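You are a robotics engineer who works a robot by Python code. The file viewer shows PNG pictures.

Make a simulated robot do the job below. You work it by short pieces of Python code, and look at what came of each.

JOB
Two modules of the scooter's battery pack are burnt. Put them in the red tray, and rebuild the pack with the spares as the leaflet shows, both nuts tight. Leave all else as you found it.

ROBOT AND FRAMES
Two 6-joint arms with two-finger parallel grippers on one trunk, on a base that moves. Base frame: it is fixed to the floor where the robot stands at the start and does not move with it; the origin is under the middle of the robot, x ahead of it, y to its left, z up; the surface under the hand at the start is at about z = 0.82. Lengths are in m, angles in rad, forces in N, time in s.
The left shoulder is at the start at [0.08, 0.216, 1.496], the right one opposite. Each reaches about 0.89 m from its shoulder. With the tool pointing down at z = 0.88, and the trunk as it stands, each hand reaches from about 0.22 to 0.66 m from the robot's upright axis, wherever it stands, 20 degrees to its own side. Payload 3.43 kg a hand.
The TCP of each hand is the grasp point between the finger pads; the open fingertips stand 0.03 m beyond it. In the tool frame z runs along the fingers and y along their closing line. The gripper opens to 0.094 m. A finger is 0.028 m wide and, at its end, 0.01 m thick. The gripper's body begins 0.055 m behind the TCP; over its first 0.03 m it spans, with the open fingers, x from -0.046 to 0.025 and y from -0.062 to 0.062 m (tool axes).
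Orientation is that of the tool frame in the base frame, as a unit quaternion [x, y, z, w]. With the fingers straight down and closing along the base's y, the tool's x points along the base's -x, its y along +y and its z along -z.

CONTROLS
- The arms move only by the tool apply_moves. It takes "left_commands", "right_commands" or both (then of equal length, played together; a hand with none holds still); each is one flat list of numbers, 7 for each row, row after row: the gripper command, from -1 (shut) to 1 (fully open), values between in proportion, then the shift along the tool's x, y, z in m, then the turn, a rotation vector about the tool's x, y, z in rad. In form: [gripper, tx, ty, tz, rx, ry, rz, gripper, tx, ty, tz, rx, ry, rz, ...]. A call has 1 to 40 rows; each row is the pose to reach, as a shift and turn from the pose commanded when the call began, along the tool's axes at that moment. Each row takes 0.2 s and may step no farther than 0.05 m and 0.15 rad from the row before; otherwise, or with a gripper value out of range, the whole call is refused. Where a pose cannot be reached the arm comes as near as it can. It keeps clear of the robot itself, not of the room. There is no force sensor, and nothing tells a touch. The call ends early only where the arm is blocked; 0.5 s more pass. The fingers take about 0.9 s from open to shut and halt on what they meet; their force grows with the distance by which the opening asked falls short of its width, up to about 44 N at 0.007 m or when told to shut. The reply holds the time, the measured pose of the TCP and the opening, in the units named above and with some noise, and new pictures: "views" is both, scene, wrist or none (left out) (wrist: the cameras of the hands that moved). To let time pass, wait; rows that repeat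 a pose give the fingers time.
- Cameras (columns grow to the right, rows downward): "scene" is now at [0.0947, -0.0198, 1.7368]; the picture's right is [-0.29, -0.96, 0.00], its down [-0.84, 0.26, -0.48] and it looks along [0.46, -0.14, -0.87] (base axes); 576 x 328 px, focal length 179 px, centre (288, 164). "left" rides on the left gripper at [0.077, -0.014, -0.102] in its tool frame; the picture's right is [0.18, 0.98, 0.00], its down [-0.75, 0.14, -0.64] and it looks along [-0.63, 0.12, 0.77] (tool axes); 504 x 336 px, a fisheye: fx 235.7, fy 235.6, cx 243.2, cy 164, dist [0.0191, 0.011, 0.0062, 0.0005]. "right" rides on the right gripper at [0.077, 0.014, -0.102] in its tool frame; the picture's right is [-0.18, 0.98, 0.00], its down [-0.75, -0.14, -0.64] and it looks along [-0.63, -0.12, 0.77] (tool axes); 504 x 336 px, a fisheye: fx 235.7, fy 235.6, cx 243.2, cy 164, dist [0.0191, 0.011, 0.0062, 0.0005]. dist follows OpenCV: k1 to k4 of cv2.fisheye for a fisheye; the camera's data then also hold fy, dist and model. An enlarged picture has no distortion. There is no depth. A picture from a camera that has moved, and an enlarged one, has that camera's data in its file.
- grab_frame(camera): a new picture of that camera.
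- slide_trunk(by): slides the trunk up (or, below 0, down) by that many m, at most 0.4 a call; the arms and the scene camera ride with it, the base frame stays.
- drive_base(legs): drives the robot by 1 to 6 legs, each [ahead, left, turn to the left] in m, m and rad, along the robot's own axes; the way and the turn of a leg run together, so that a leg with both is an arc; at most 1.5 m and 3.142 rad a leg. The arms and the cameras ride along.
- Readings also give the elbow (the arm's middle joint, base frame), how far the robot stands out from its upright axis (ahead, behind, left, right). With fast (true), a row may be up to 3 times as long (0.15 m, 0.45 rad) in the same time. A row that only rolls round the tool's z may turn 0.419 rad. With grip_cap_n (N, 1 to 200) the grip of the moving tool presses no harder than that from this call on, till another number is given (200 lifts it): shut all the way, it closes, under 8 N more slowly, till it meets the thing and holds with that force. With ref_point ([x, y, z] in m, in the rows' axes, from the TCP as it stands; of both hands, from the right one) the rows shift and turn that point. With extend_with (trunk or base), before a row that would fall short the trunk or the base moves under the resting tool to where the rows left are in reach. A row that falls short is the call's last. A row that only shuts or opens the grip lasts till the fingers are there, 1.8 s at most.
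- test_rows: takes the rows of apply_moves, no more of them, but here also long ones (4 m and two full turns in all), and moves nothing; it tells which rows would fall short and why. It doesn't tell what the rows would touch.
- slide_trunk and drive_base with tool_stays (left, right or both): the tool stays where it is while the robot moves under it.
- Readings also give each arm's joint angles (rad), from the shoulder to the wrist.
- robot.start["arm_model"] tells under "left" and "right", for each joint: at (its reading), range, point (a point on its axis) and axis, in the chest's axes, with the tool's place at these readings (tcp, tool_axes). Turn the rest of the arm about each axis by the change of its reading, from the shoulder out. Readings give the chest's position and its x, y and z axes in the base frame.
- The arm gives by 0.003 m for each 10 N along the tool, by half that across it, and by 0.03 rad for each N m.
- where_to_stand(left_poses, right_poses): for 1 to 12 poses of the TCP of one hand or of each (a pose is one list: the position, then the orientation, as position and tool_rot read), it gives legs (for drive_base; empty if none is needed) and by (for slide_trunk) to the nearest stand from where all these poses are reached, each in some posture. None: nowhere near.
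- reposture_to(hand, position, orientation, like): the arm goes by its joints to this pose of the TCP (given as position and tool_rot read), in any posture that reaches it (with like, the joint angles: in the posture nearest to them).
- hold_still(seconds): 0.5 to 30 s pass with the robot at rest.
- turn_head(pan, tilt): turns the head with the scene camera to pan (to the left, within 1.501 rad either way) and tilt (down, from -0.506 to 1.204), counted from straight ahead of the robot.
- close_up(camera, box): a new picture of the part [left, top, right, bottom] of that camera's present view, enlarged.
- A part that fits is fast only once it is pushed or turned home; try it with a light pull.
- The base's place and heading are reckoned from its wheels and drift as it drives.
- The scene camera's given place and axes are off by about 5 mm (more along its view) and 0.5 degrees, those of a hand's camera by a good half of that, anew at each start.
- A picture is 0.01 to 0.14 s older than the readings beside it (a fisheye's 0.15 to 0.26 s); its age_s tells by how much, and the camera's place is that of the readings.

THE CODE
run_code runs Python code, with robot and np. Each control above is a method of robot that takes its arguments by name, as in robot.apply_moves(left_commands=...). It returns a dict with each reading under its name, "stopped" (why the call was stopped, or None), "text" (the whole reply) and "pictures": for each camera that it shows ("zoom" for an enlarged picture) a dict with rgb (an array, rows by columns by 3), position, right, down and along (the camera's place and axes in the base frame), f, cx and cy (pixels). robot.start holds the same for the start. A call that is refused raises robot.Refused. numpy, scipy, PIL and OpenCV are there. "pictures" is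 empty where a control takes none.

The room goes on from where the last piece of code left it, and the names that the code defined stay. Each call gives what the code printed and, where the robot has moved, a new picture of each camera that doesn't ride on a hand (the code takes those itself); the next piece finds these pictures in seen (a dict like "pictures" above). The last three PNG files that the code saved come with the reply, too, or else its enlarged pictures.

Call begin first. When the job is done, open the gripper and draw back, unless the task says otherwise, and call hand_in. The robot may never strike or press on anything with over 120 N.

Request:
begin()

```text
The code runs in /workdir/runs/start0.
clock: 0.0
left_position: [0.5377, 0.1322, 1.0003]
left_tool_rot: [0.0, 1.0, 0.0, 0.0]
left_grip_width: 0.0943
left_joint angles: [-0.18, 0.316, 0.0, 1.504, 0.0, -1.82, 0.18]
left_elbow: [0.2268, 0.1887, 1.1632]
right_position: [0.5007, -0.3958, 1.0554]
right_tool_rot: [0.0, 1.0, 0.0, 0.0]
right_grip_width: 0.0942
right_joint angles: [0.403, 0.33, 0.0, 1.663, 0.0, -1.993, -0.403]
right_elbow: [0.221, -0.2767, 1.1658]
trunk travel left (down, up): [-0.827, 0.013]
robot x, y, heading: [0.0005, -0.0013, -0.002]
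stands out: [0.583, 0.332, 0.304, 0.457]
chest position: [-0.0002, -0.0013, 1.4968]
chest axes: [[1.0, 0.0, -0.0002], [0.0, 1.0, 0.0001], [0.0002, -0.0001, 1.0]]
head pan, tilt: [-0.297, 1.065]
at 0 s; pictures: scene
```

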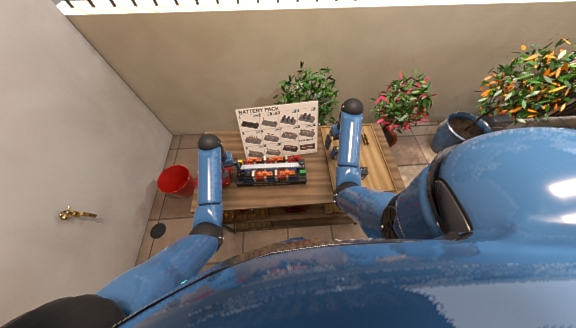

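```python
from PIL import Image
def save(p,name):
    Image.fromarray(p['rgb']).save(name)
r=robot.close_up(camera='scene',box=[225,90,335,165])
print(r['text'])
save(r['pictures']['zoom'],'a.png')
r=robot.close_up(camera='scene',box=[200,125,330,215])
save(r['pictures']['zoom'],'b.png')
r=robot.close_up(camera='scene',box=[300,110,430,215])
save(r['pictures']['zoom'],'c.png')
print(robot.start.keys())
print(robot.start['arm_model'])
```

```text
4.37 times; it has an f, cx and cy of its own
dict_keys(['stopped', 'text', 'clock', 'left_position', 'left_tool_rot', 'left_grip_width', 'left_joint angles', 'left_elbow', 'right_position', 'right_tool_rot', 'right_grip_width', 'right_joint angles', 'right_elbow', 'trunk travel left (down, up)', 'robot x, y, heading', 'stands out', 'chest position', 'chest axes', 'head pan, tilt', 'pictures', 'arm_model'])
{'left': {'at': [-0.17959, 0.31521, 0.0, 1.505, 0.0, -1.8202, 0.17959], 'range': [[-1.8675, 1.8675], [-1.15192, 2.16421], [0.0, 0.0], [0.03491, 2.56563], [-2.86234, 2.86234], [-2.00713, 2.00713], [-3.00197, 3.00197]], 'point': [[0.0796, 0.2157, 0.1021], [0.0796, 0.2157, 0.0002], [0.1128, 0.2097, -0.1032], [0.2249, 0.1893, -0.3329], [0.3307, 0.1701, -0.3436], [0.5366, 0.1327, -0.2903], [0.5366, 0.1327, -0.3603]], 'axis': [[-0.0002, 0.0001, 1.0], [-0.1787, -0.9839, 0.0], [0.0, 0.0, 0.0], [-0.1787, -0.9839, 0.0], [-0.9534, 0.1731, -0.247], [-0.1786, -0.9839, 0.0], [-0.0003, 0.0, 1.0]], 'slides': [False, False, False, False, False, False, False], 'tcp': [0.5367, 0.1327, -0.4953], 'tool_axes': [[-1.0, 0.0, -0.0003], [0.0, 1.0, 0.0], [0.0003, 0.0, -1.0]]}, 'right': {'at': [0.40335, 0.33057, 0.0, 1.6626, 0.0, -1.99317, -0.40335], 'range': [[-1.8675, 1.8675], [-1.15192, 2.16421], [0.0, 0.0], [0.03491, 2.56563], [-2.86234, 2.86234], [-2.00713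, 2.00713], [-3.00197, 3.00197]], 'point': [[0.0796, -0.2155, 0.1021], [0.0796, -0.2155, 0.0002], [0.1121, -0.2294, -0.1026], [0.2201, -0.2755, -0.3305], [0.3193, -0.3178, -0.3226], [0.5004, -0.3951, -0.234], [0.5005, -0.3951, -0.304]], 'axis': [[0.0002, -0.0001, -1.0], [-0.3925, -0.9197, 0.0], [0.0, 0.0, 0.0], [-0.3925, -0.9197, 0.0], [0.8388, -0.358, 0.4102], [-0.3925, -0.9197, 0.0], [0.0002, -0.0001, -1.0]], 'slides': [False, False, False, False, False, False, False], 'tcp': [0.5005, -0.3951, -0.439], 'tool_axes': [[-1.0, 0.0001, -0.0002], [0.0001, 1.0, -0.0001], [0.0002, -0.0001, -1.0]]}}
at 0 s; pictures: a.png, b.png, c.png
```

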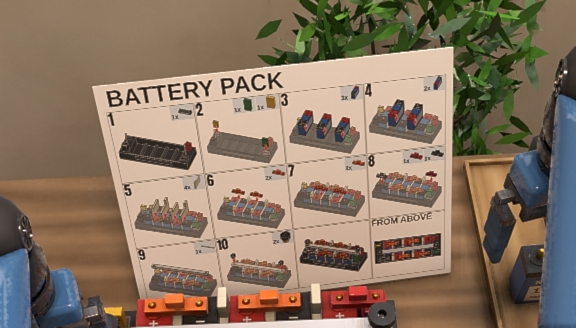

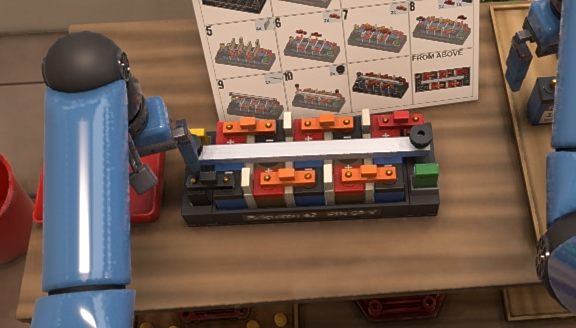

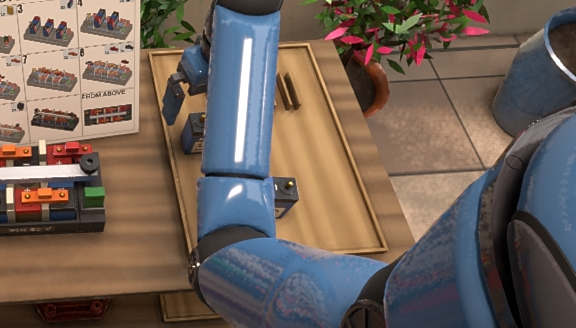

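```python
r=robot.grab_frame(camera='left'); save(r['pictures']['left'],'a.png'); print(r['text'])
print({k:v for k,v in r['pictures']['left'].items() if k!='rgb'})
r=robot.grab_frame(camera='right'); save(r['pictures']['right'],'b.png')
r=robot.close_up(camera='scene',box=[235,100,325,160]); save(r['pictures']['zoom'],'c.png'); print(r['pictures']['zoom']['rgb'].shape)
print({k:v for k,v in r['pictures']['zoom'].items() if k!='rgb'})
```

```text
taken
{'position': array([0.46  , 0.1208, 1.1021]), 'right': array([-0.1845,  0.9828, -0.0014]), 'down': array([0.7529, 0.1422, 0.6425]), 'along': array([ 0.6317,  0.1176, -0.7662]), 'f': 235.7, 'cx': 243.2, 'cy': 164.0, 'fy': 235.6, 'dist': array([0.0191, 0.011 , 0.0062, 0.0005]), 'model': 'fisheye', 'age_s': 0.221}
(328, 576, 3)
{'position': array([ 0.0947, -0.0198,  1.7368]), 'right': array([-0.293 , -0.9561,  0.    ]), 'down': array([-0.8363,  0.2563, -0.4848]), 'along': array([ 0.4635, -0.1421, -0.8746]), 'f': 979.5, 'cx': 331.7, 'cy': 349.9, 'age_s': 0.109}
at 0 s; pictures: a.png, b.png, c.png
```

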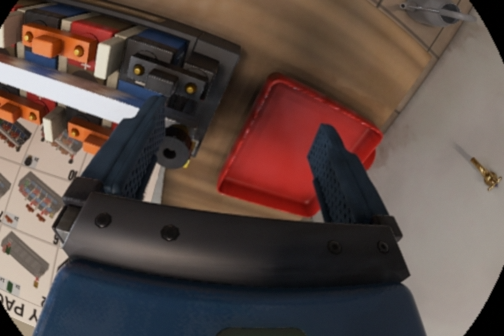

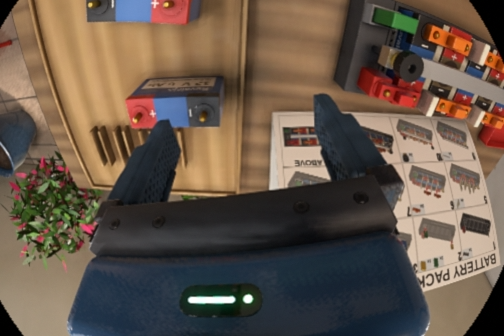

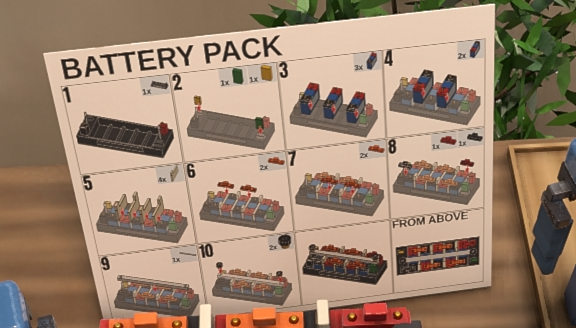

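```python
import cv2, time
from scipy.spatial.transform import Rotation as R
def ray(p,u,v):
    x=(u-p['cx'])/p['f']; y=(v-p['cy'])/p.get('fy',p['f'])
    if p.get('model')=='fisheye':
        td=np.hypot(x,y); k=p['dist']; t=td
        for _ in range(20):
            t=td/(1+k[0]*t**2+k[1]*t**4+k[2]*t**6+k[3]*t**8)
        s=np.sin(t)/td if td>1e-9 else 1
        d=np.array([x*s,y*s,np.cos(t)])
    else:
        d=np.array([x,y,1.]); d/=np.linalg.norm(d)
    w=d[0]*np.array(p['right'])+d[1]*np.array(p['down'])+d[2]*np.array(p['along'])
    return np.array(p['position']),w/np.linalg.norm(w)
def onz(p,u,v,z):
    o,d=ray(p,u,v); return o+d*(z-o[2])/d[2]
def proj(p,P):
    q=np.array(P)-np.array(p['position'])
    c=np.array([q@p['right'],q@p['down'],q@p['along']])
    if p.get('model')=='fisheye':
        r=np.hypot(c[0],c[1]); t=np.arctan2(r,c[2]); k=p['dist']
        td=t*(1+k[0]*t**2+k[1]*t**4+k[2]*t**6+k[3]*t**8)
        return np.array([p['cx']+p['f']*td*c[0]/r,p['cy']+p['fy']*td*c[1]/r])
    return np.array([p['cx']+p['f']*c[0]/c[2],p['cy']+p.get('fy',p['f'])*c[1]/c[2]])
def tri(*obs):
    A=np.zeros((3,3));b=np.zeros(3);rs=[]
    for p,u,v in obs:
        o,d=ray(p,u,v);M=np.eye(3)-np.outer(d,d);A+=M;b+=M@o;rs.append((o,M))
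    X=np.linalg.solve(A,b)
    return X,[round(float(np.linalg.norm(M@(X-o))),4) for o,M in rs]
def zoom(cam,box):
    return robot.close_up(camera=cam,box=[float(b) for b in box])['pictures']['zoom']
def grab(cam):
    return robot.grab_frame(camera=cam)['pictures'][cam]
def flip(p):
    q=dict(p); h,w=p['rgb'].shape[:2]
    q['rgb']=np.ascontiguousarray(p['rgb'][::-1,::-1]); q['right']=-np.array(p['right']); q['down']=-np.array(p['down'])
    q['cx']=w-1-p['cx']; q['cy']=h-1-p['cy']; return q
def up(p,s=2):
    q=dict(p); q['rgb']=cv2.resize(p['rgb'],None,fx=s,fy=s,interpolation=cv2.INTER_CUBIC)
    q['f']=p['f']*s; q['fy']=p.get('fy',p['f'])*s; q['cx']=(p['cx']+.5)*s-.5; q['cy']=(p['cy']+.5)*s-.5; return q
np.set_printoptions(precision=4,suppress=True)
z=zoom('right',[260,100,500,300]); print({k:v for k,v in z.items() if k!='rgb'}, z['rgb'].shape); save(up(flip(z)),'a.png')
z=zoom('right',[330,0,504,130]); save(up(flip(z)),'b.png')
z=zoom('left',[0,0,240,180]); save(up(flip(z)),'c.png')
```

```text
{'position': array([ 0.4249, -0.3807,  1.1551]), 'right': array([ 0.1836,  0.983 , -0.0001]), 'down': array([ 0.7534, -0.1407,  0.6423]), 'along': array([ 0.6314, -0.118 , -0.7665]), 'f': 194.6, 'cx': 86.4, 'cy': 86.4, 'age_s': 0.186} (504, 504, 3)
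at 0 s; pictures: a.png, b.png, c.png
```

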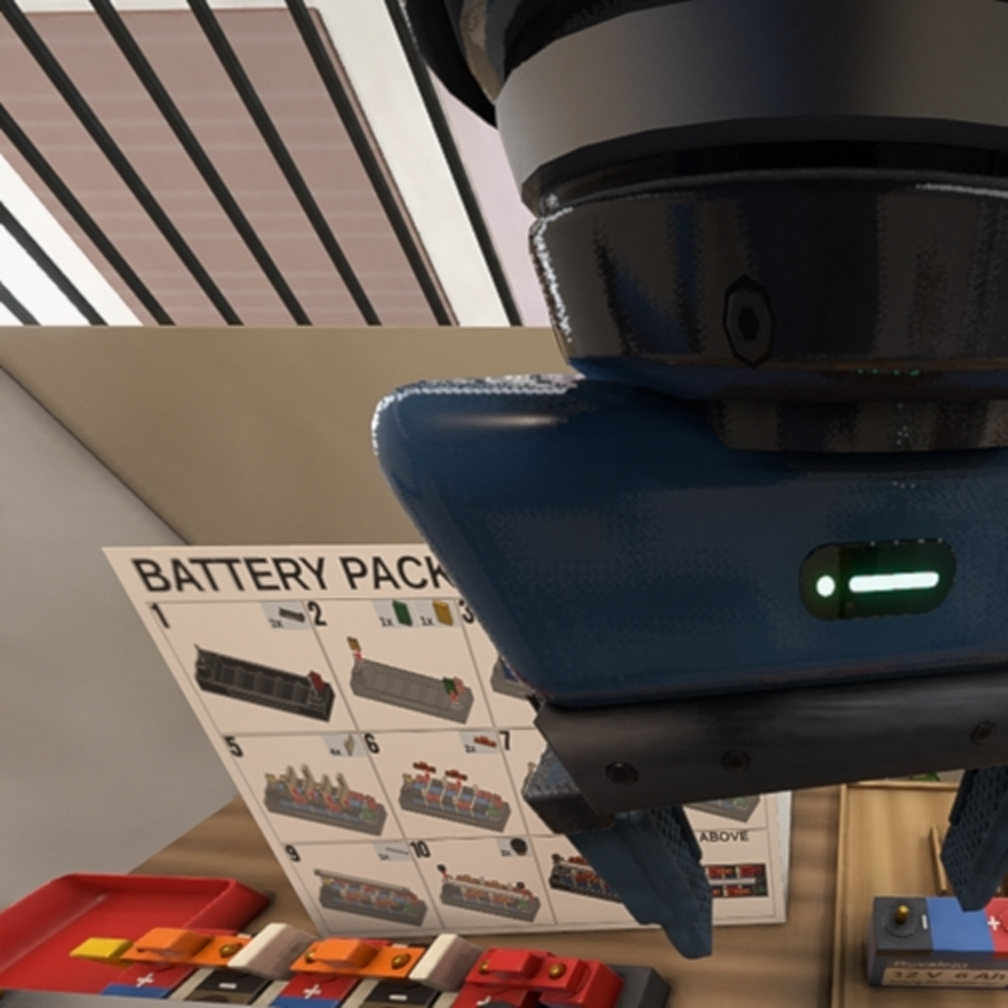

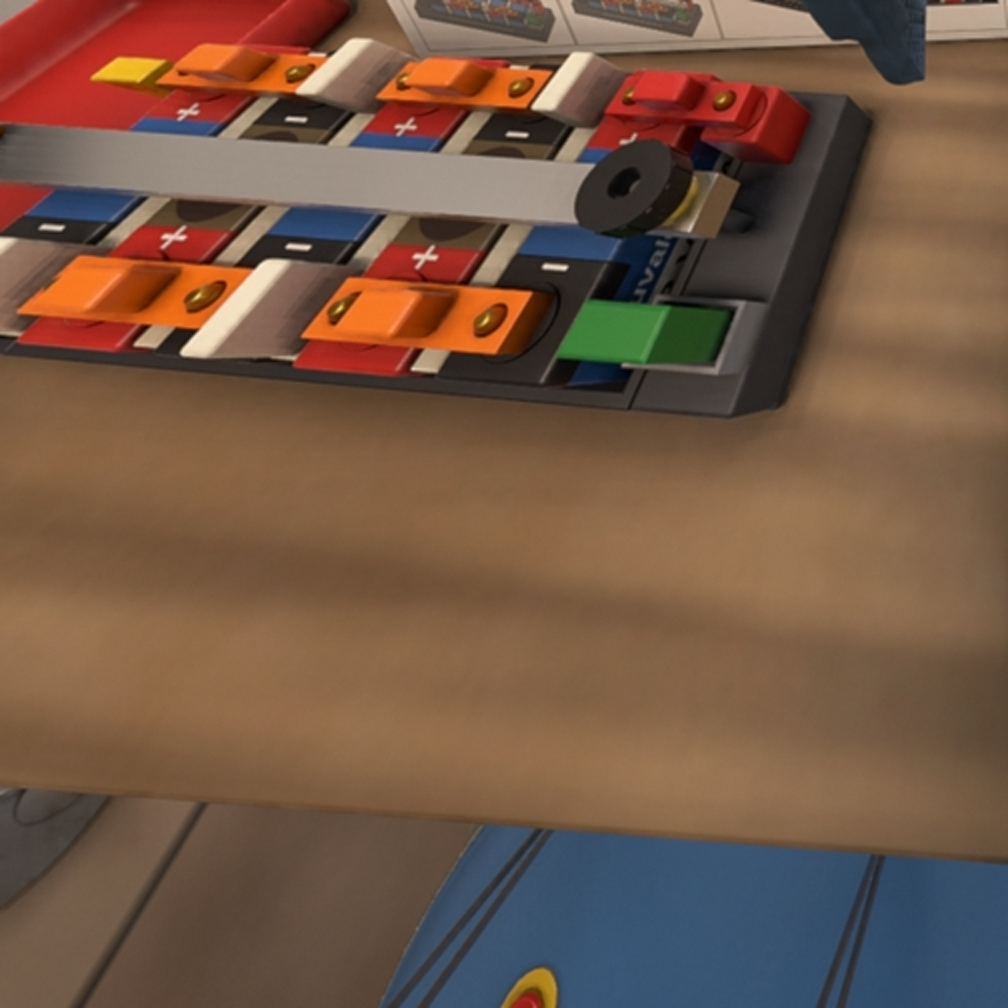

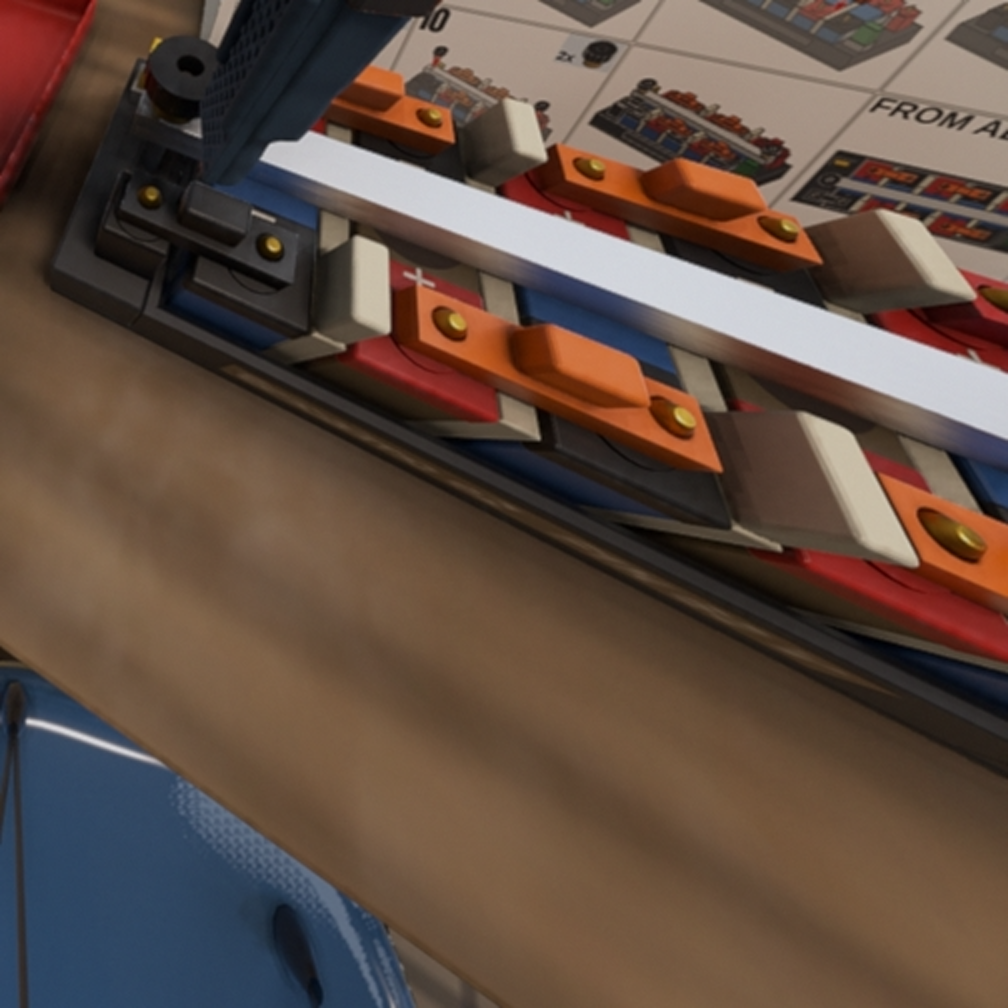

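```python
S=grab('scene')
zs=zoom('scene',[215,140,325,200]); save(up(zs),'a.png'); print({k:v for k,v in zs.items() if k!='rgb'})
for n,(u,v,z) in dict(tableFL=(195,211,.82),tableFR=(400,190,.82),tableBR=(372,124,.82),leafBL=(245,160,.82),leafBR=(317,152,.82),packFL=(237,189,.82),packFR=(306,184,.82)).items():
    print(n,onz(S,u,v,z))
```

```text
{'position': array([ 0.0947, -0.0198,  1.7368]), 'right': array([-0.293 , -0.9561,  0.    ]), 'down': array([-0.8363,  0.2563, -0.4848]), 'along': array([ 0.4635, -0.1421, -0.8746]), 'f': 938.2, 'cx': 382.3, 'cy': 132.6, 'age_s': 0.109}
tableFL [0.4573 0.3658 0.82  ]
tableFR [ 0.249  -0.7014  0.82  ]
tableBR [ 0.7082 -0.7944  0.82  ]
leafBL [0.6811 0.0668 0.82  ]
leafBR [ 0.6086 -0.3616  0.82  ]
packFL [0.5133 0.1415 0.82  ]
packFR [ 0.4311 -0.2266  0.82  ]
at 0 s; pictures: a.png
```

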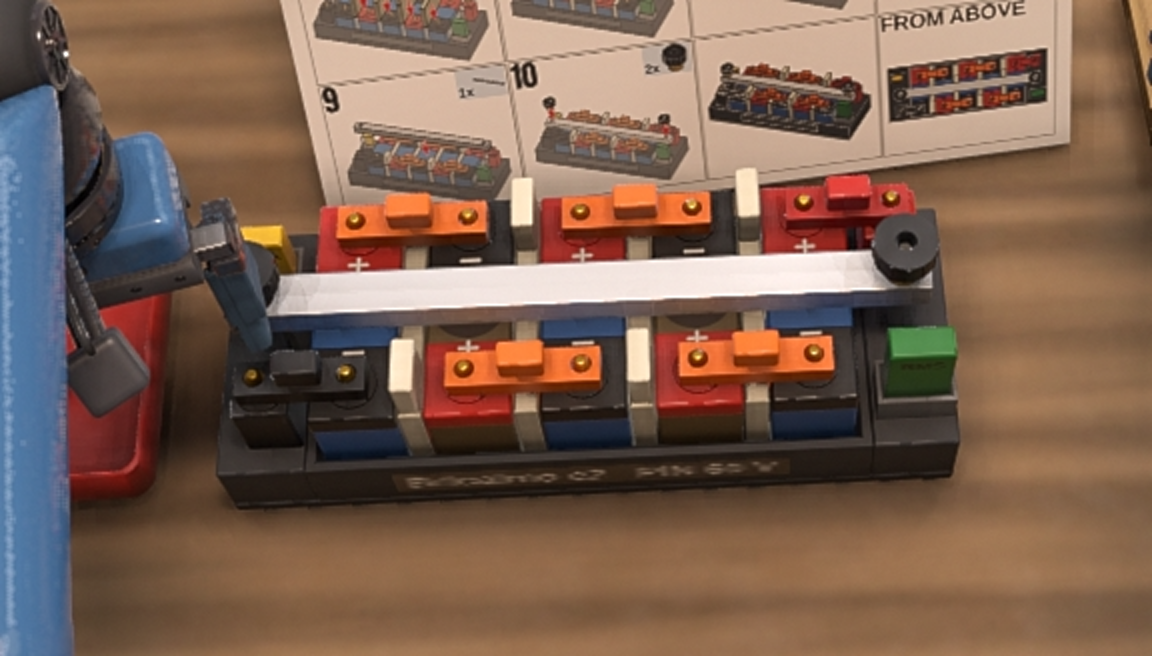

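```python
st=robot.start
cmd={h:[np.array(st[h+'_position'],float),R.from_quat(st[h+'_tool_rot'])] for h in('left','right')}
grip={'left':1.0,'right':1.0}
last={'r':st}
DOWN=R.from_quat([0,1,0,0])
def G(w): return float(np.clip(2*w/0.0943-1,-1,1))
def ori(yaw=0,pitch=0,roll=0):
    # degrees. yaw about base z; pitch>0 tips fingers forward (along yawed x); roll>0 tips fingers to the yawed left
    return R.from_euler('z',yaw,degrees=True)*R.from_euler('x',roll,degrees=True)*R.from_euler('y',-pitch,degrees=True)*DOWN
def meas(h,r=None):
    r=r or last['r']; return np.array(r[h+'_position']),R.from_quat(r[h+'_tool_rot'])
def mkrows(h,wps,step=0.04,astep=0.12):
    # wps: list of (pos,rot,grip)
    p0,R0=cmd[h]; p,Rr=p0,R0; out=[]
    for (P,Q,g) in wps:
        P=np.array(P,float); rv=(Rr.inv()*Q).as_rotvec()
        n=max(1,int(np.ceil(np.linalg.norm(P-p)/step-1e-9)),int(np.ceil(np.linalg.norm(rv)/astep-1e-9)))
        for i in range(1,n+1):
            out.append((p+(P-p)*i/n,Rr*R.from_rotvec(rv*i/n),g))
        p,Rr=P,Q
    return out
def flat(h,rows):
    p0,R0=cmd[h]; o=[]
    for P,Q,g in rows:
        o+= [float(g)]+[float(x) for x in R0.inv().apply(P-p0)]+[float(x) for x in (R0.inv()*Q).as_rotvec()]
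    return o
def play(h,rows,verbose=True,**kw):
    i=0
    while i<len(rows):
        # keep each call's total turn under ~2.8 rad
        ch=[]
        for rw in rows[i:i+40]:
            if (cmd[h][1].inv()*rw[1]).magnitude()>2.8 and ch: break
            ch.append(rw)
        r=robot.apply_moves(**{h+'_commands':flat(h,ch)},**kw); last['r']=r
        grip[h]=ch[-1][2]
        if r['stopped']:
            print('STOPPED',r['stopped'],r['text']); cmd[h]=list(meas(h,r)); return r
        cmd[h]=[ch[-1][0].copy(),ch[-1][1]]; i+=len(ch)
    p,Q=meas(h,r); e=p-cmd[h][0]; ea=(Q*cmd[h][1].inv()).as_rotvec()
    if verbose or np.linalg.norm(e)>0.004: print(h,'at',p,'err mm',np.round(e*1000,1),'ang',np.round(np.degrees(ea),1),'w',r[h+'_grip_width'],'t',r['clock'])
    if 'short' in r['text']: print(r['text'])
    return r
def go(h,P=None,Q=None,g=None,step=0.04,astep=0.12,hold=0,verbose=True,**kw):
    P=cmd[h][0] if P is None else np.array(P,float); Q=cmd[h][1] if Q is None else Q; g=grip[h] if g is None else g
    rows=mkrows(h,[(P,Q,g)],step,astep); rows+=[rows[-1]]*hold
    return play(h,rows,verbose,**kw)
def test(h,P,Q):
    return robot.test_rows(**{h+'_commands':flat(h,[(np.array(P,float),Q,grip[h])])})['text']
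print(test('left',[0.46,0.0,1.08],ori(-12,25)))
r=go('left',[0.52,0.1322,1.08]); print(r['text'])
```

```text
every row is in reach
left at [0.5239 0.1315 1.0595] err mm [  3.9  -0.7 -20.5] ang [ 0.  -0.2  0. ] w 0.0943 t 1.1
clock: 1.1
left_position: [0.5239, 0.1315, 1.0595]
left_tool_rot: [0.0, 1.0, 0.0, 0.002]
left_grip_width: 0.0943
left_joint angles: [-0.187, 0.312, 0.0, 1.703, 0.0, -2.011, 0.187]
left_elbow: [0.2224, 0.1886, 1.1623]
left hand out of reach, approached as far as the arm can: row 3 (row 3: joint 5 at its end (1 is at the shoulder); short by 0.022 m and 0.0 rad)
right_position: [0.5012, -0.3959, 1.0549]
right_tool_rot: [0.0, 1.0, 0.0, 0.0]
right_grip_width: 0.0942
right_joint angles: [0.403, 0.332, 0.0, 1.66, 0.0, -1.991, -0.403]
right_elbow: [0.2217, -0.2761, 1.1661]
left joints allow a turn about the tool's z of: [3.142, -2.793]
trunk travel left (down, up): [-0.827, 0.013]
robot x, y, heading: [0.0005, -0.0013, -0.002]
stands out: [0.569, 0.332, 0.304, 0.457]
chest position: [0.0001, -0.0014, 1.4968]
chest axes: [[1.0, 0.0, -0.0005], [0.0, 1.0, 0.0001], [0.0005, -0.0001, 1.0]]
head pan, tilt: [-0.297, 1.065]
clock: 1.1
left_position: [0.5239, 0.1315, 1.0595]
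left_tool_rot: [0.0, 1.0, 0.0, 0.002]
left_grip_width: 0.0943
left_joint angles: [-0.187, 0.312, 0.0, 1.703, 0.0, -2.011, 0.187]
left_elbow: [0.2224, 0.1886, 1.1623]
left hand out of reach, approached as far as the arm can: row 3 (row 3: joint 5 at its end (1 is at the shoulder); short by 0.022 m and 0.0 rad)
right_position: [0.5012, -0.3959, 1.0549]
right_tool_rot: [0.0, 1.0, 0.0, 0.0]
right_grip_width: 0.0942
right_joint angles: [0.403, 0.332, 0.0, 1.66, 0.0, -1.991, -0.403]
right_elbow: [0.2217, -0.2761, 1.1661]
left joints allow a turn about the tool's z of: [3.142, -2.793]
trunk travel left (down, up): [-0.827, 0.013]
robot x, y, heading: [0.0005, -0.0013, -0.002]
stands out: [0.569, 0.332, 0.304, 0.457]
chest position: [0.0001, -0.0014, 1.4968]
chest axes: [[1.0, 0.0, -0.0005], [0.0, 1.0, 0.0001], [0.0005, -0.0001, 1.0]]
head pan, tilt: [-0.297, 1.065]
at 1 s; pictures: scene
```

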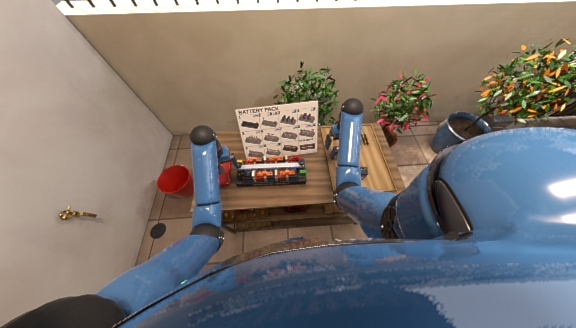

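```python
from scipy.optimize import least_squares
AM=robot.start['arm_model']
def fk(h,q,chest=None):
    m=AM[h]; T=np.eye(4)
    for j in range(7):
        a=np.array(m['axis'][j]); 
        if np.linalg.norm(a)<.5: continue
        a=a/np.linalg.norm(a); p=np.array(m['point'][j]); Rm=R.from_rotvec(a*(q[j]-m['at'][j])).as_matrix()
        E=np.eye(4);E[:3,:3]=Rm;E[:3,3]=p-Rm@p; T=T@E
    cp=np.array(last['r']['chest position']); ca=np.array(last['r']['chest axes']).T
    P=T[:3,:3]@np.array(m['tcp'])+T[:3,3]; Q=T[:3,:3]@np.array(m['tool_axes']).T
    return cp+ca@P,R.from_matrix(ca@Q)
idx=[0,1,3,4,5,6]
def ik(h,P,Q,q0=None):
    q0=np.array(last['r'][h+'_joint angles'] if q0 is None else q0,float)
    def f(x):
        q=q0.copy();q[idx]=x;p,Rr=fk(h,q);return np.r_[p-P,0.3*(Rr*Q.inv()).as_rotvec()]
    s=least_squares(f,q0[idx]);q=q0.copy();q[idx]=s.x
    rg=np.array(AM[h]['range']); mg=np.minimum(q-rg[:,0],rg[:,1]-q)[idx]
    return q,float(np.linalg.norm(s.fun)),float(mg.min())
_play=play
def play(h,rows,verbose=True,**kw):
    i=0
    while i<len(rows):
        ch=[]
        for rw in rows[i:i+40]:
            if (cmd[h][1].inv()*rw[1]).magnitude()>2.8 and ch: break
            ch.append(rw)
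        r=robot.apply_moves(**{h+'_commands':flat(h,ch)},**kw); last['r']=r
        grip[h]=ch[-1][2]
        if r['stopped'] or 'out of reach' in r['text']:
            print('STOPPED',r['stopped'],[l for l in r['text'].split('\n') if 'reach' in l or 'block' in l or 'stop' in l]); cmd[h]=list(meas(h,r)); print(cmd[h][0]); 
            raise RuntimeError('move stopped')
        cmd[h]=[ch[-1][0].copy(),ch[-1][1]]; i+=len(ch)
    p,Q=meas(h,r); e=p-cmd[h][0]; ea=(Q*cmd[h][1].inv()).as_rotvec()
    if verbose or np.linalg.norm(e)>0.004: print(h,'at',p,'err mm',np.round(e*1000,1),'ang',np.round(np.degrees(ea),1),'w',r[h+'_grip_width'],'t',r['clock'])
    return r
cmd['left']=list(meas('left'))
print(fk('left',last['r']['left_joint angles'])[0])
print(ik('left',np.array([0.50,-0.06,1.08]),ori(-12,45)))
r=go('left',[0.52,0.1315,1.05])
```

```text
[0.5217 0.1307 1.0613]
(array([-0.7197,  0.0714,  0.    ,  1.8908, -0.3706, -1.2653,  0.4932]), 6.044896534755138e-14, 0.6748033761836765)
left at [0.5203 0.1313 1.0515] err mm [ 0.3 -0.2  1.5] ang [0. 0. 0.] w 0.0943 t 1.7
at 2 s; pictures: scene
```

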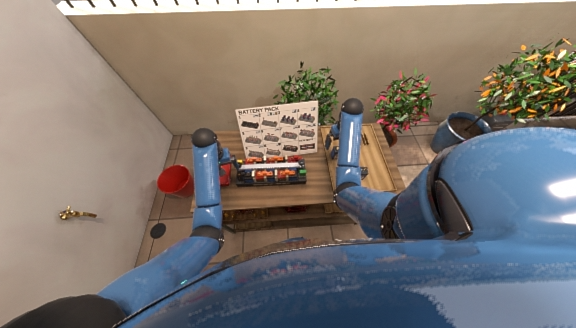

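```python
r=go('left',[0.50,0.10,1.10],ori(-12,35))
r=go('left',[0.50,-0.08,1.15],ori(-20,65))
p=grab('left'); save(up(flip(p)),'a.png'); P_leaf=p
```

```text
left at [0.4981 0.1011 1.0987] err mm [-1.9  1.1 -1.3] ang [ 0.2 -0.  -0.1] w 0.0943 t 3.3
left at [ 0.5006 -0.0808  1.149 ] err mm [ 0.6 -0.8 -1. ] ang [ 0.  -0.3 -0. ] w 0.0943 t 4.9
at 5 s; pictures: scene, a.png
```

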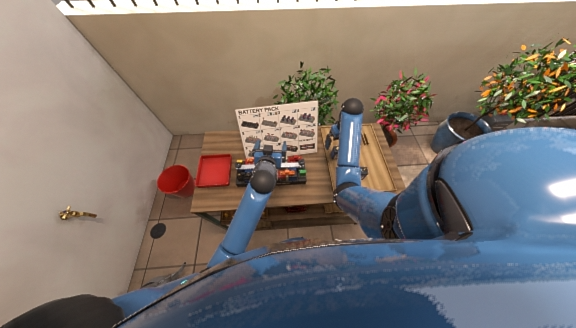

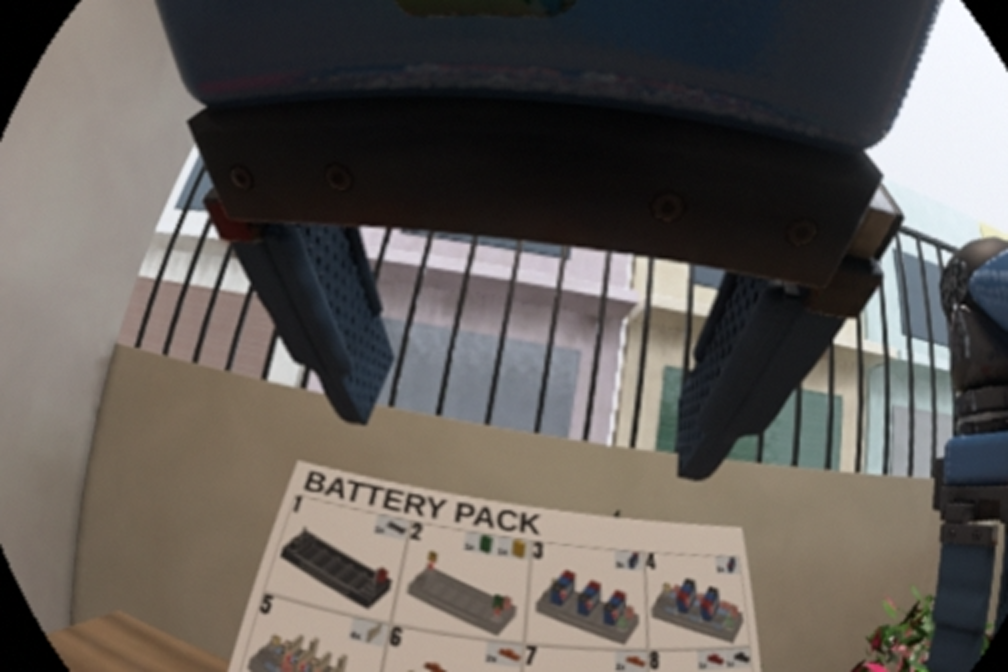

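```python
r=go('left',[0.53,-0.11,1.12],ori(-20,40))
p=grab('left'); save(up(flip(p)),'a.png'); P_leaf2=p
```

```text
left at [ 0.53   -0.1088  1.1182] err mm [ 0.   1.2 -1.8] ang [ 0.1 -0.1  0.1] w 0.0943 t 6.3
at 6 s; pictures: scene, a.png
```

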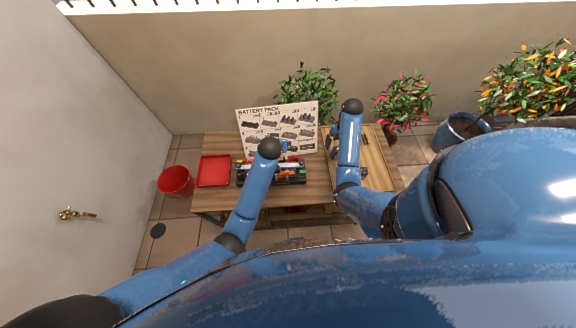

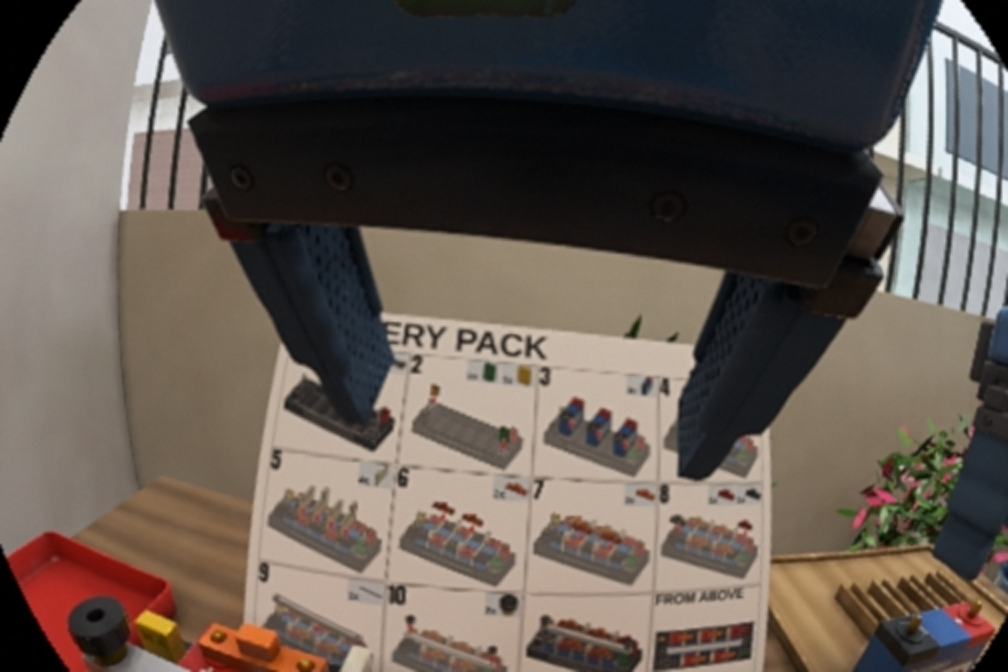

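```python
def fz(cam,u,v,half,s=2):
    # centre (u,v) in the flipped 2x picture; half in 2x px
    U=503-(u-.5)/2; V=335-(v-.5)/2; hh=half/2
    b=[max(0,U-hh),max(0,V-hh),min(504,U+hh),min(336,V+hh)]
    return up(flip(zoom(cam,b)),s)
def tile(ps,name,cols=2):
    ims=[p['rgb'] for p in ps]
    while len(ims)%cols: ims.append(ims[0]*0)
    Image.fromarray(np.vstack([np.hstack(ims[i:i+cols]) for i in range(0,len(ims),cols)])).save(name)
tile([fz('left',470,415,70,1.5),fz('left',600,425,70,1.5)],'a.png')
tile([fz('left',330,515,70,1.5),fz('left',460,530,70,1.5)],'b.png')
tile([fz('left',595,535,70,1.5),fz('left',710,535,60,1.5)],'c.png')
```

```text
at 6 s; pictures: a.png, b.png, c.png
```

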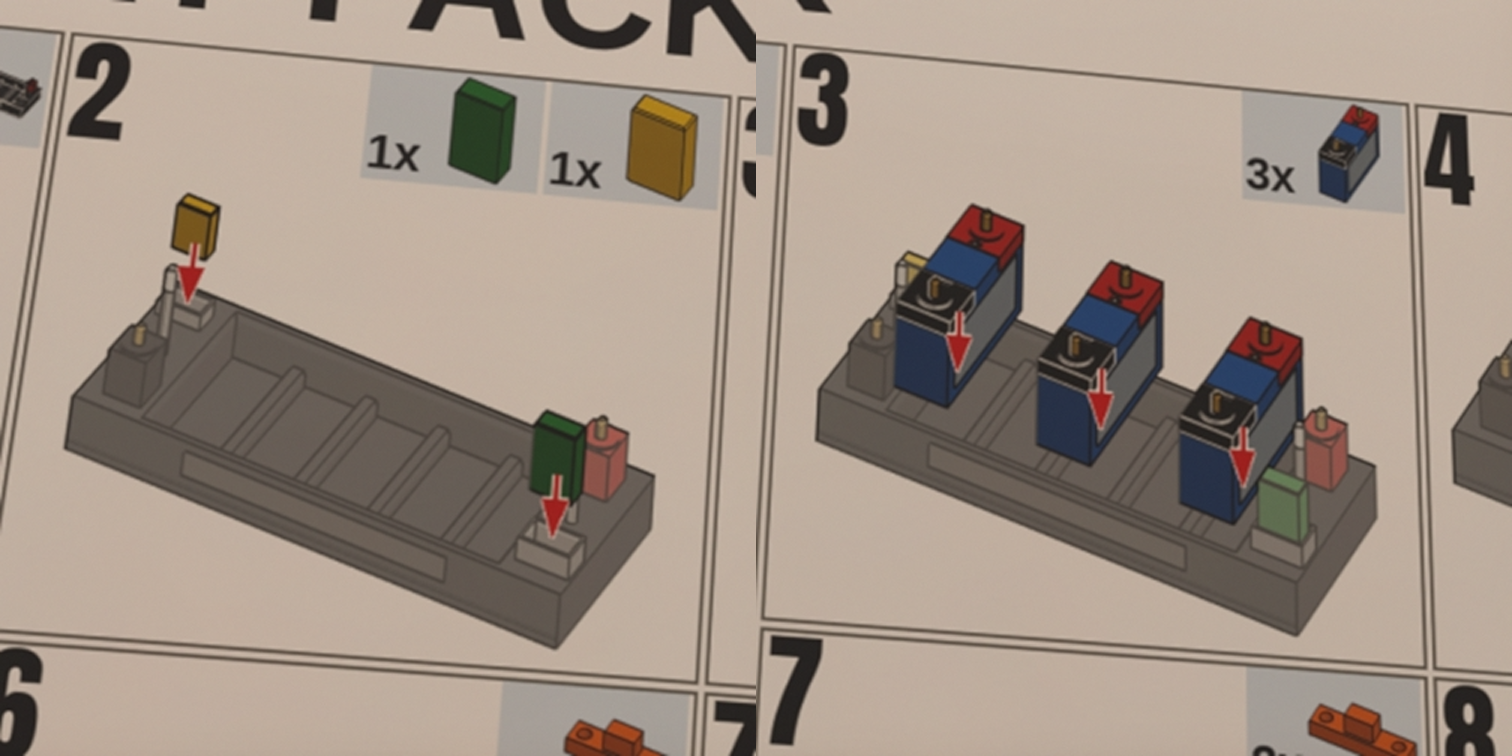

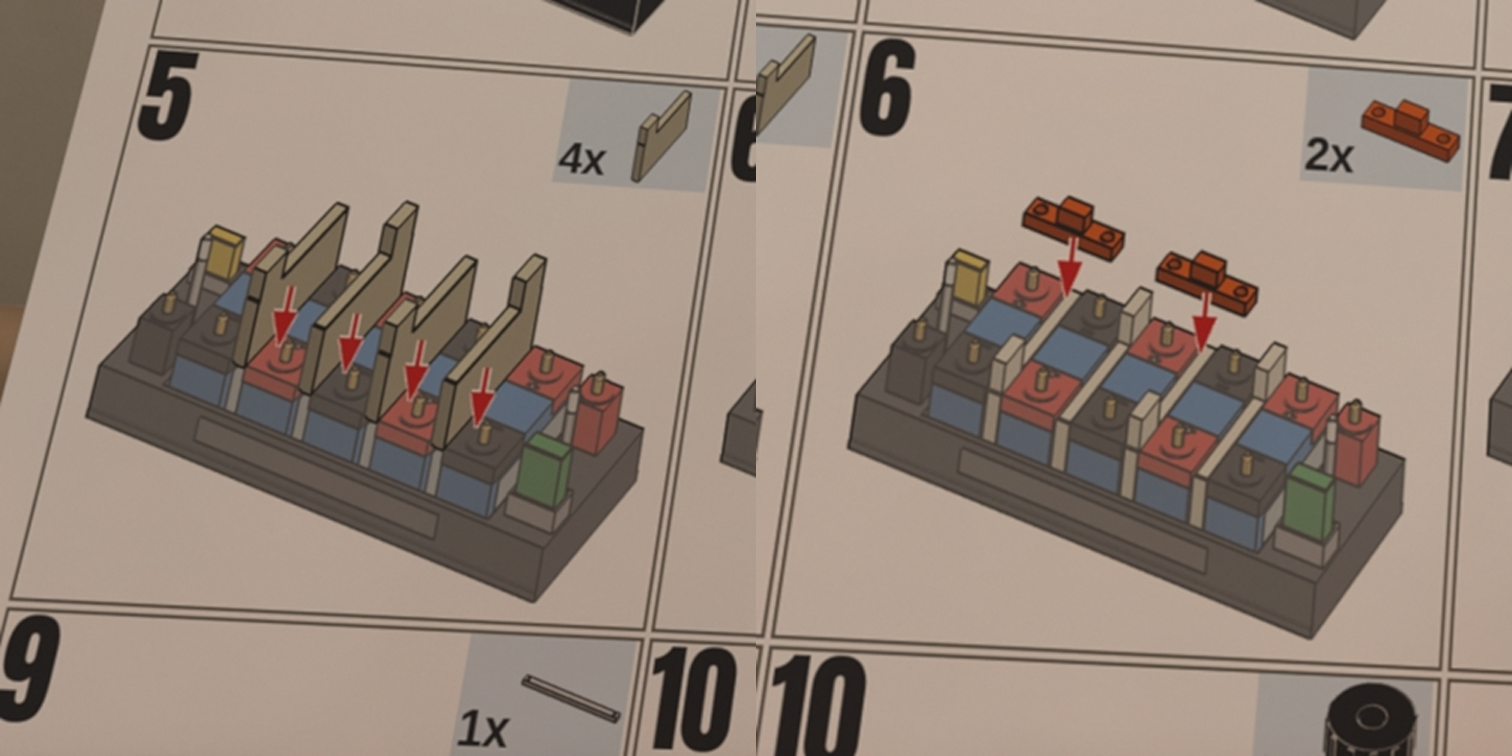

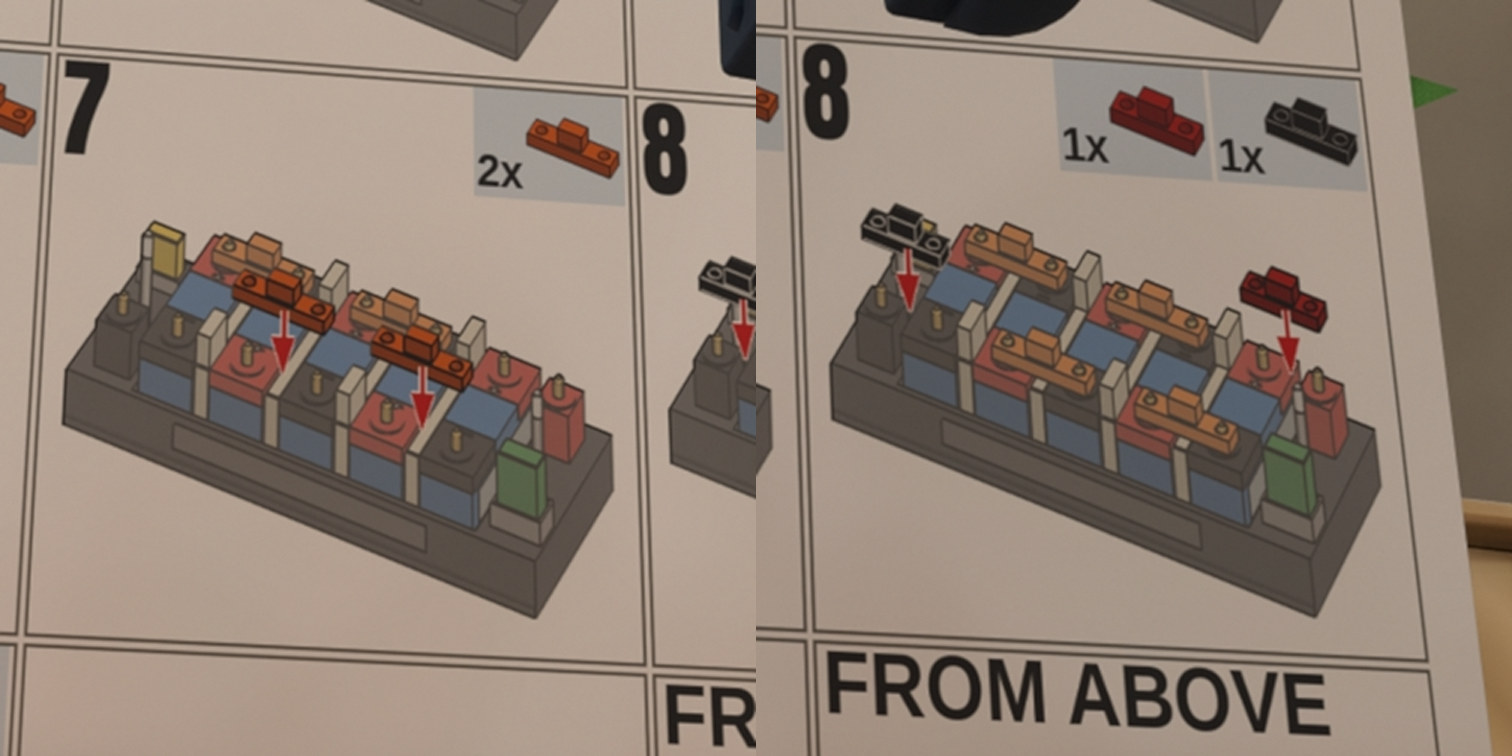

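```python
tile([fz('left',700,632,55,1.5),fz('left',590,630,65,1.5)],'a.png')
tile([fz('left',320,615,65,1.5),fz('left',455,625,65,1.5)],'b.png')
r=go('left',[0.53,-0.11,1.14],ori(-20,55))
p=grab('left'); 
tile([fz('left',330,520,75,1.5),fz('left',700,560,65,1.5)],'c.png')
```

```text
left at [ 0.5296 -0.109   1.1391] err mm [-0.4  1.  -0.9] ang [-0.1 -0.1 -0. ] w 0.0943 t 7.4
at 7 s; pictures: scene, a.png, b.png, c.png
```

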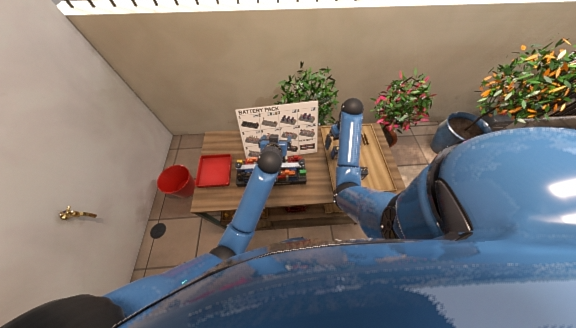

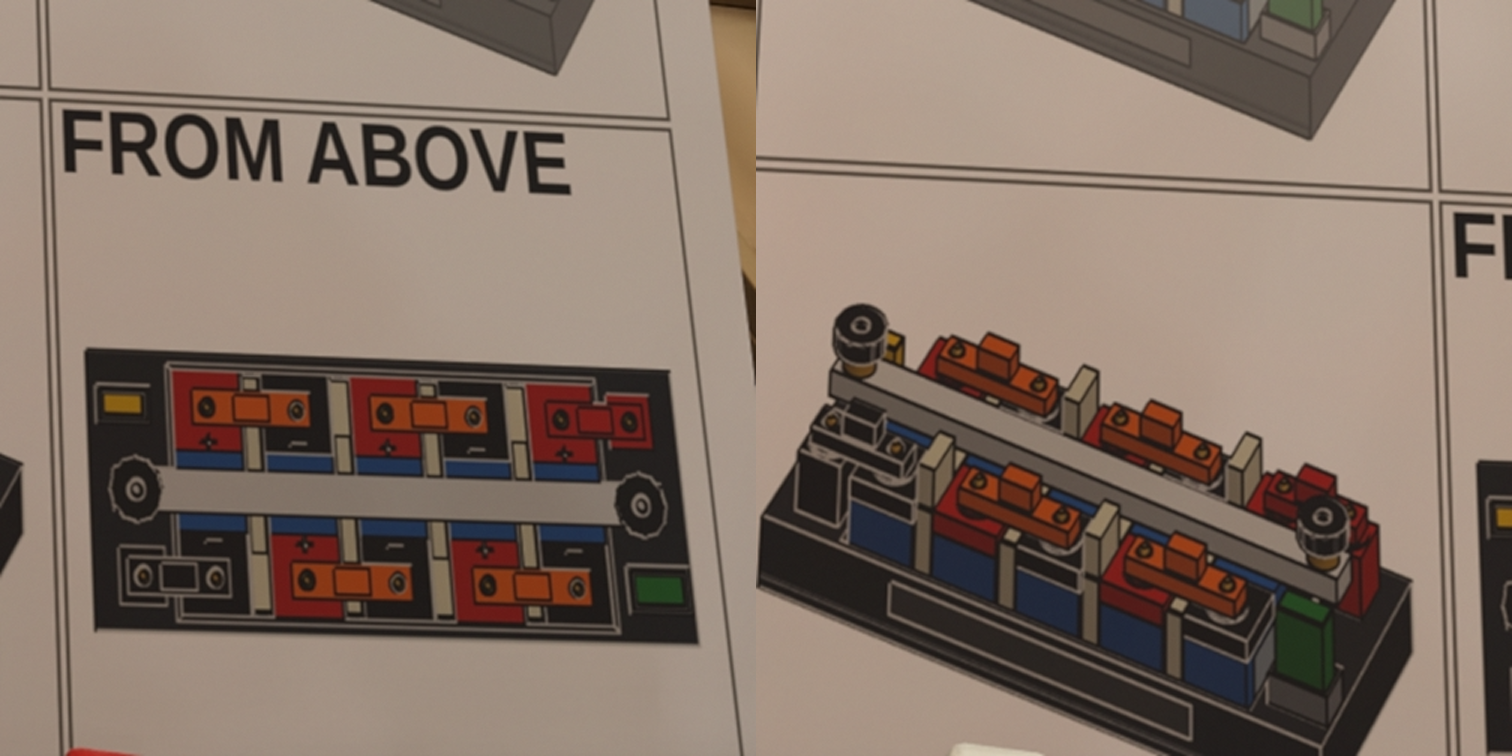

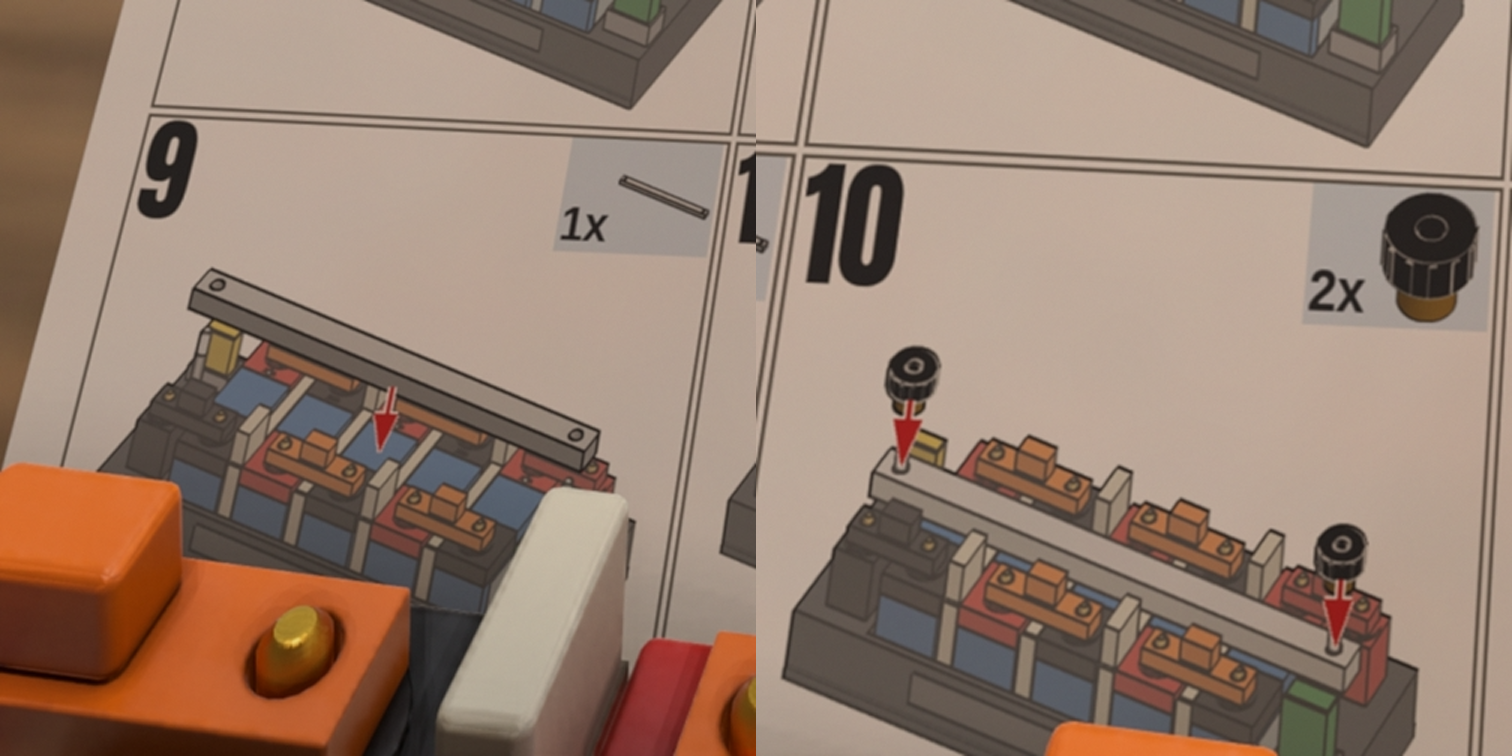

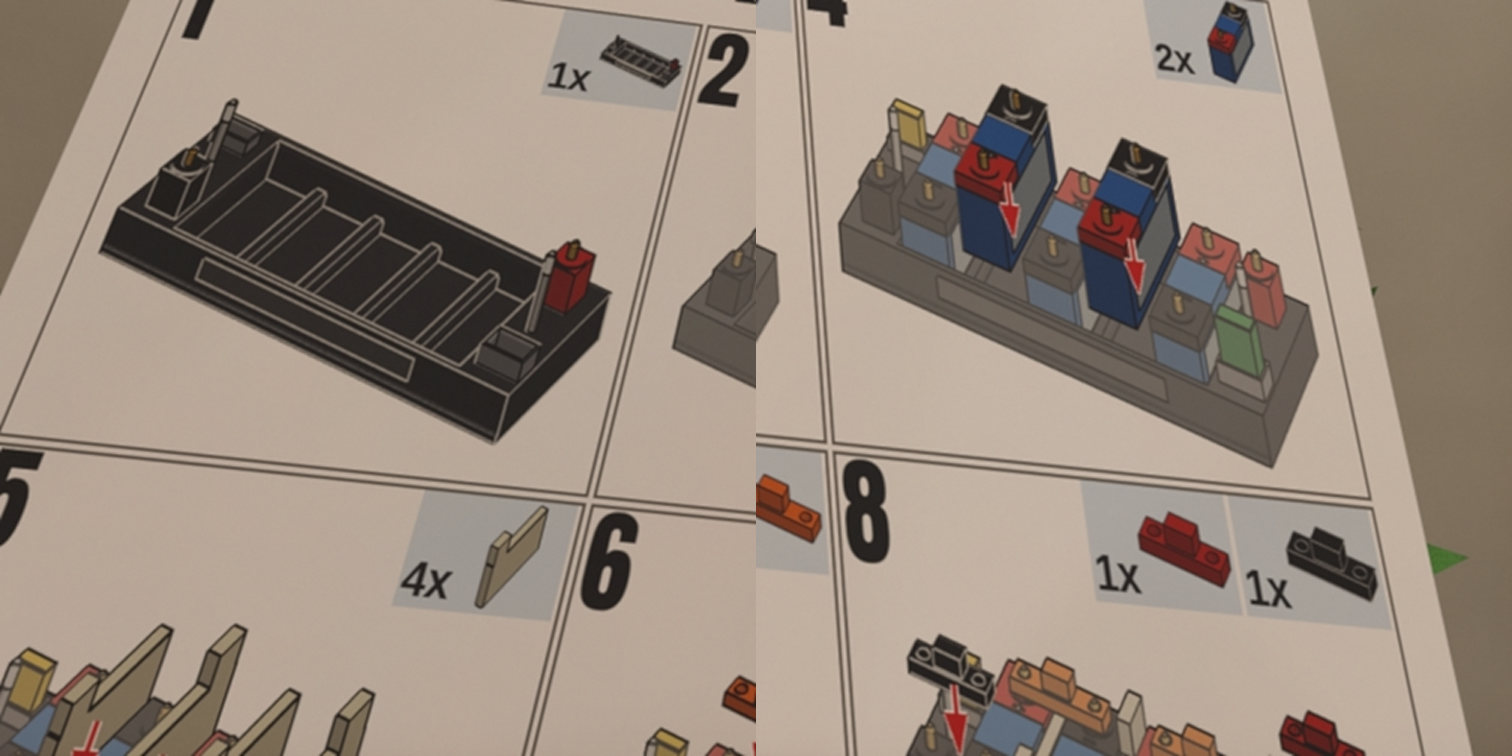

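```python
r=go('left',[0.53,-0.06,1.08],ori(-12.6,20))
r=go('left',[0.56,-0.06,1.05],ori(-12.6,0))
p=grab('left'); save(up(flip(p)),'a.png')
z=fz('left',500,500,170,2); save(z,'b.png')
```

```text
left at [ 0.5323 -0.0593  1.079 ] err mm [ 2.3  0.7 -1. ] ang [-0.2  0.1  0.1] w 0.0943 t 9.0
left at [ 0.5587 -0.0595  1.0479] err mm [-1.3  0.5 -2.1] ang [-0.2 -0.3  0.1] w 0.0943 t 10.2
at 10 s; pictures: scene, a.png, b.png
```

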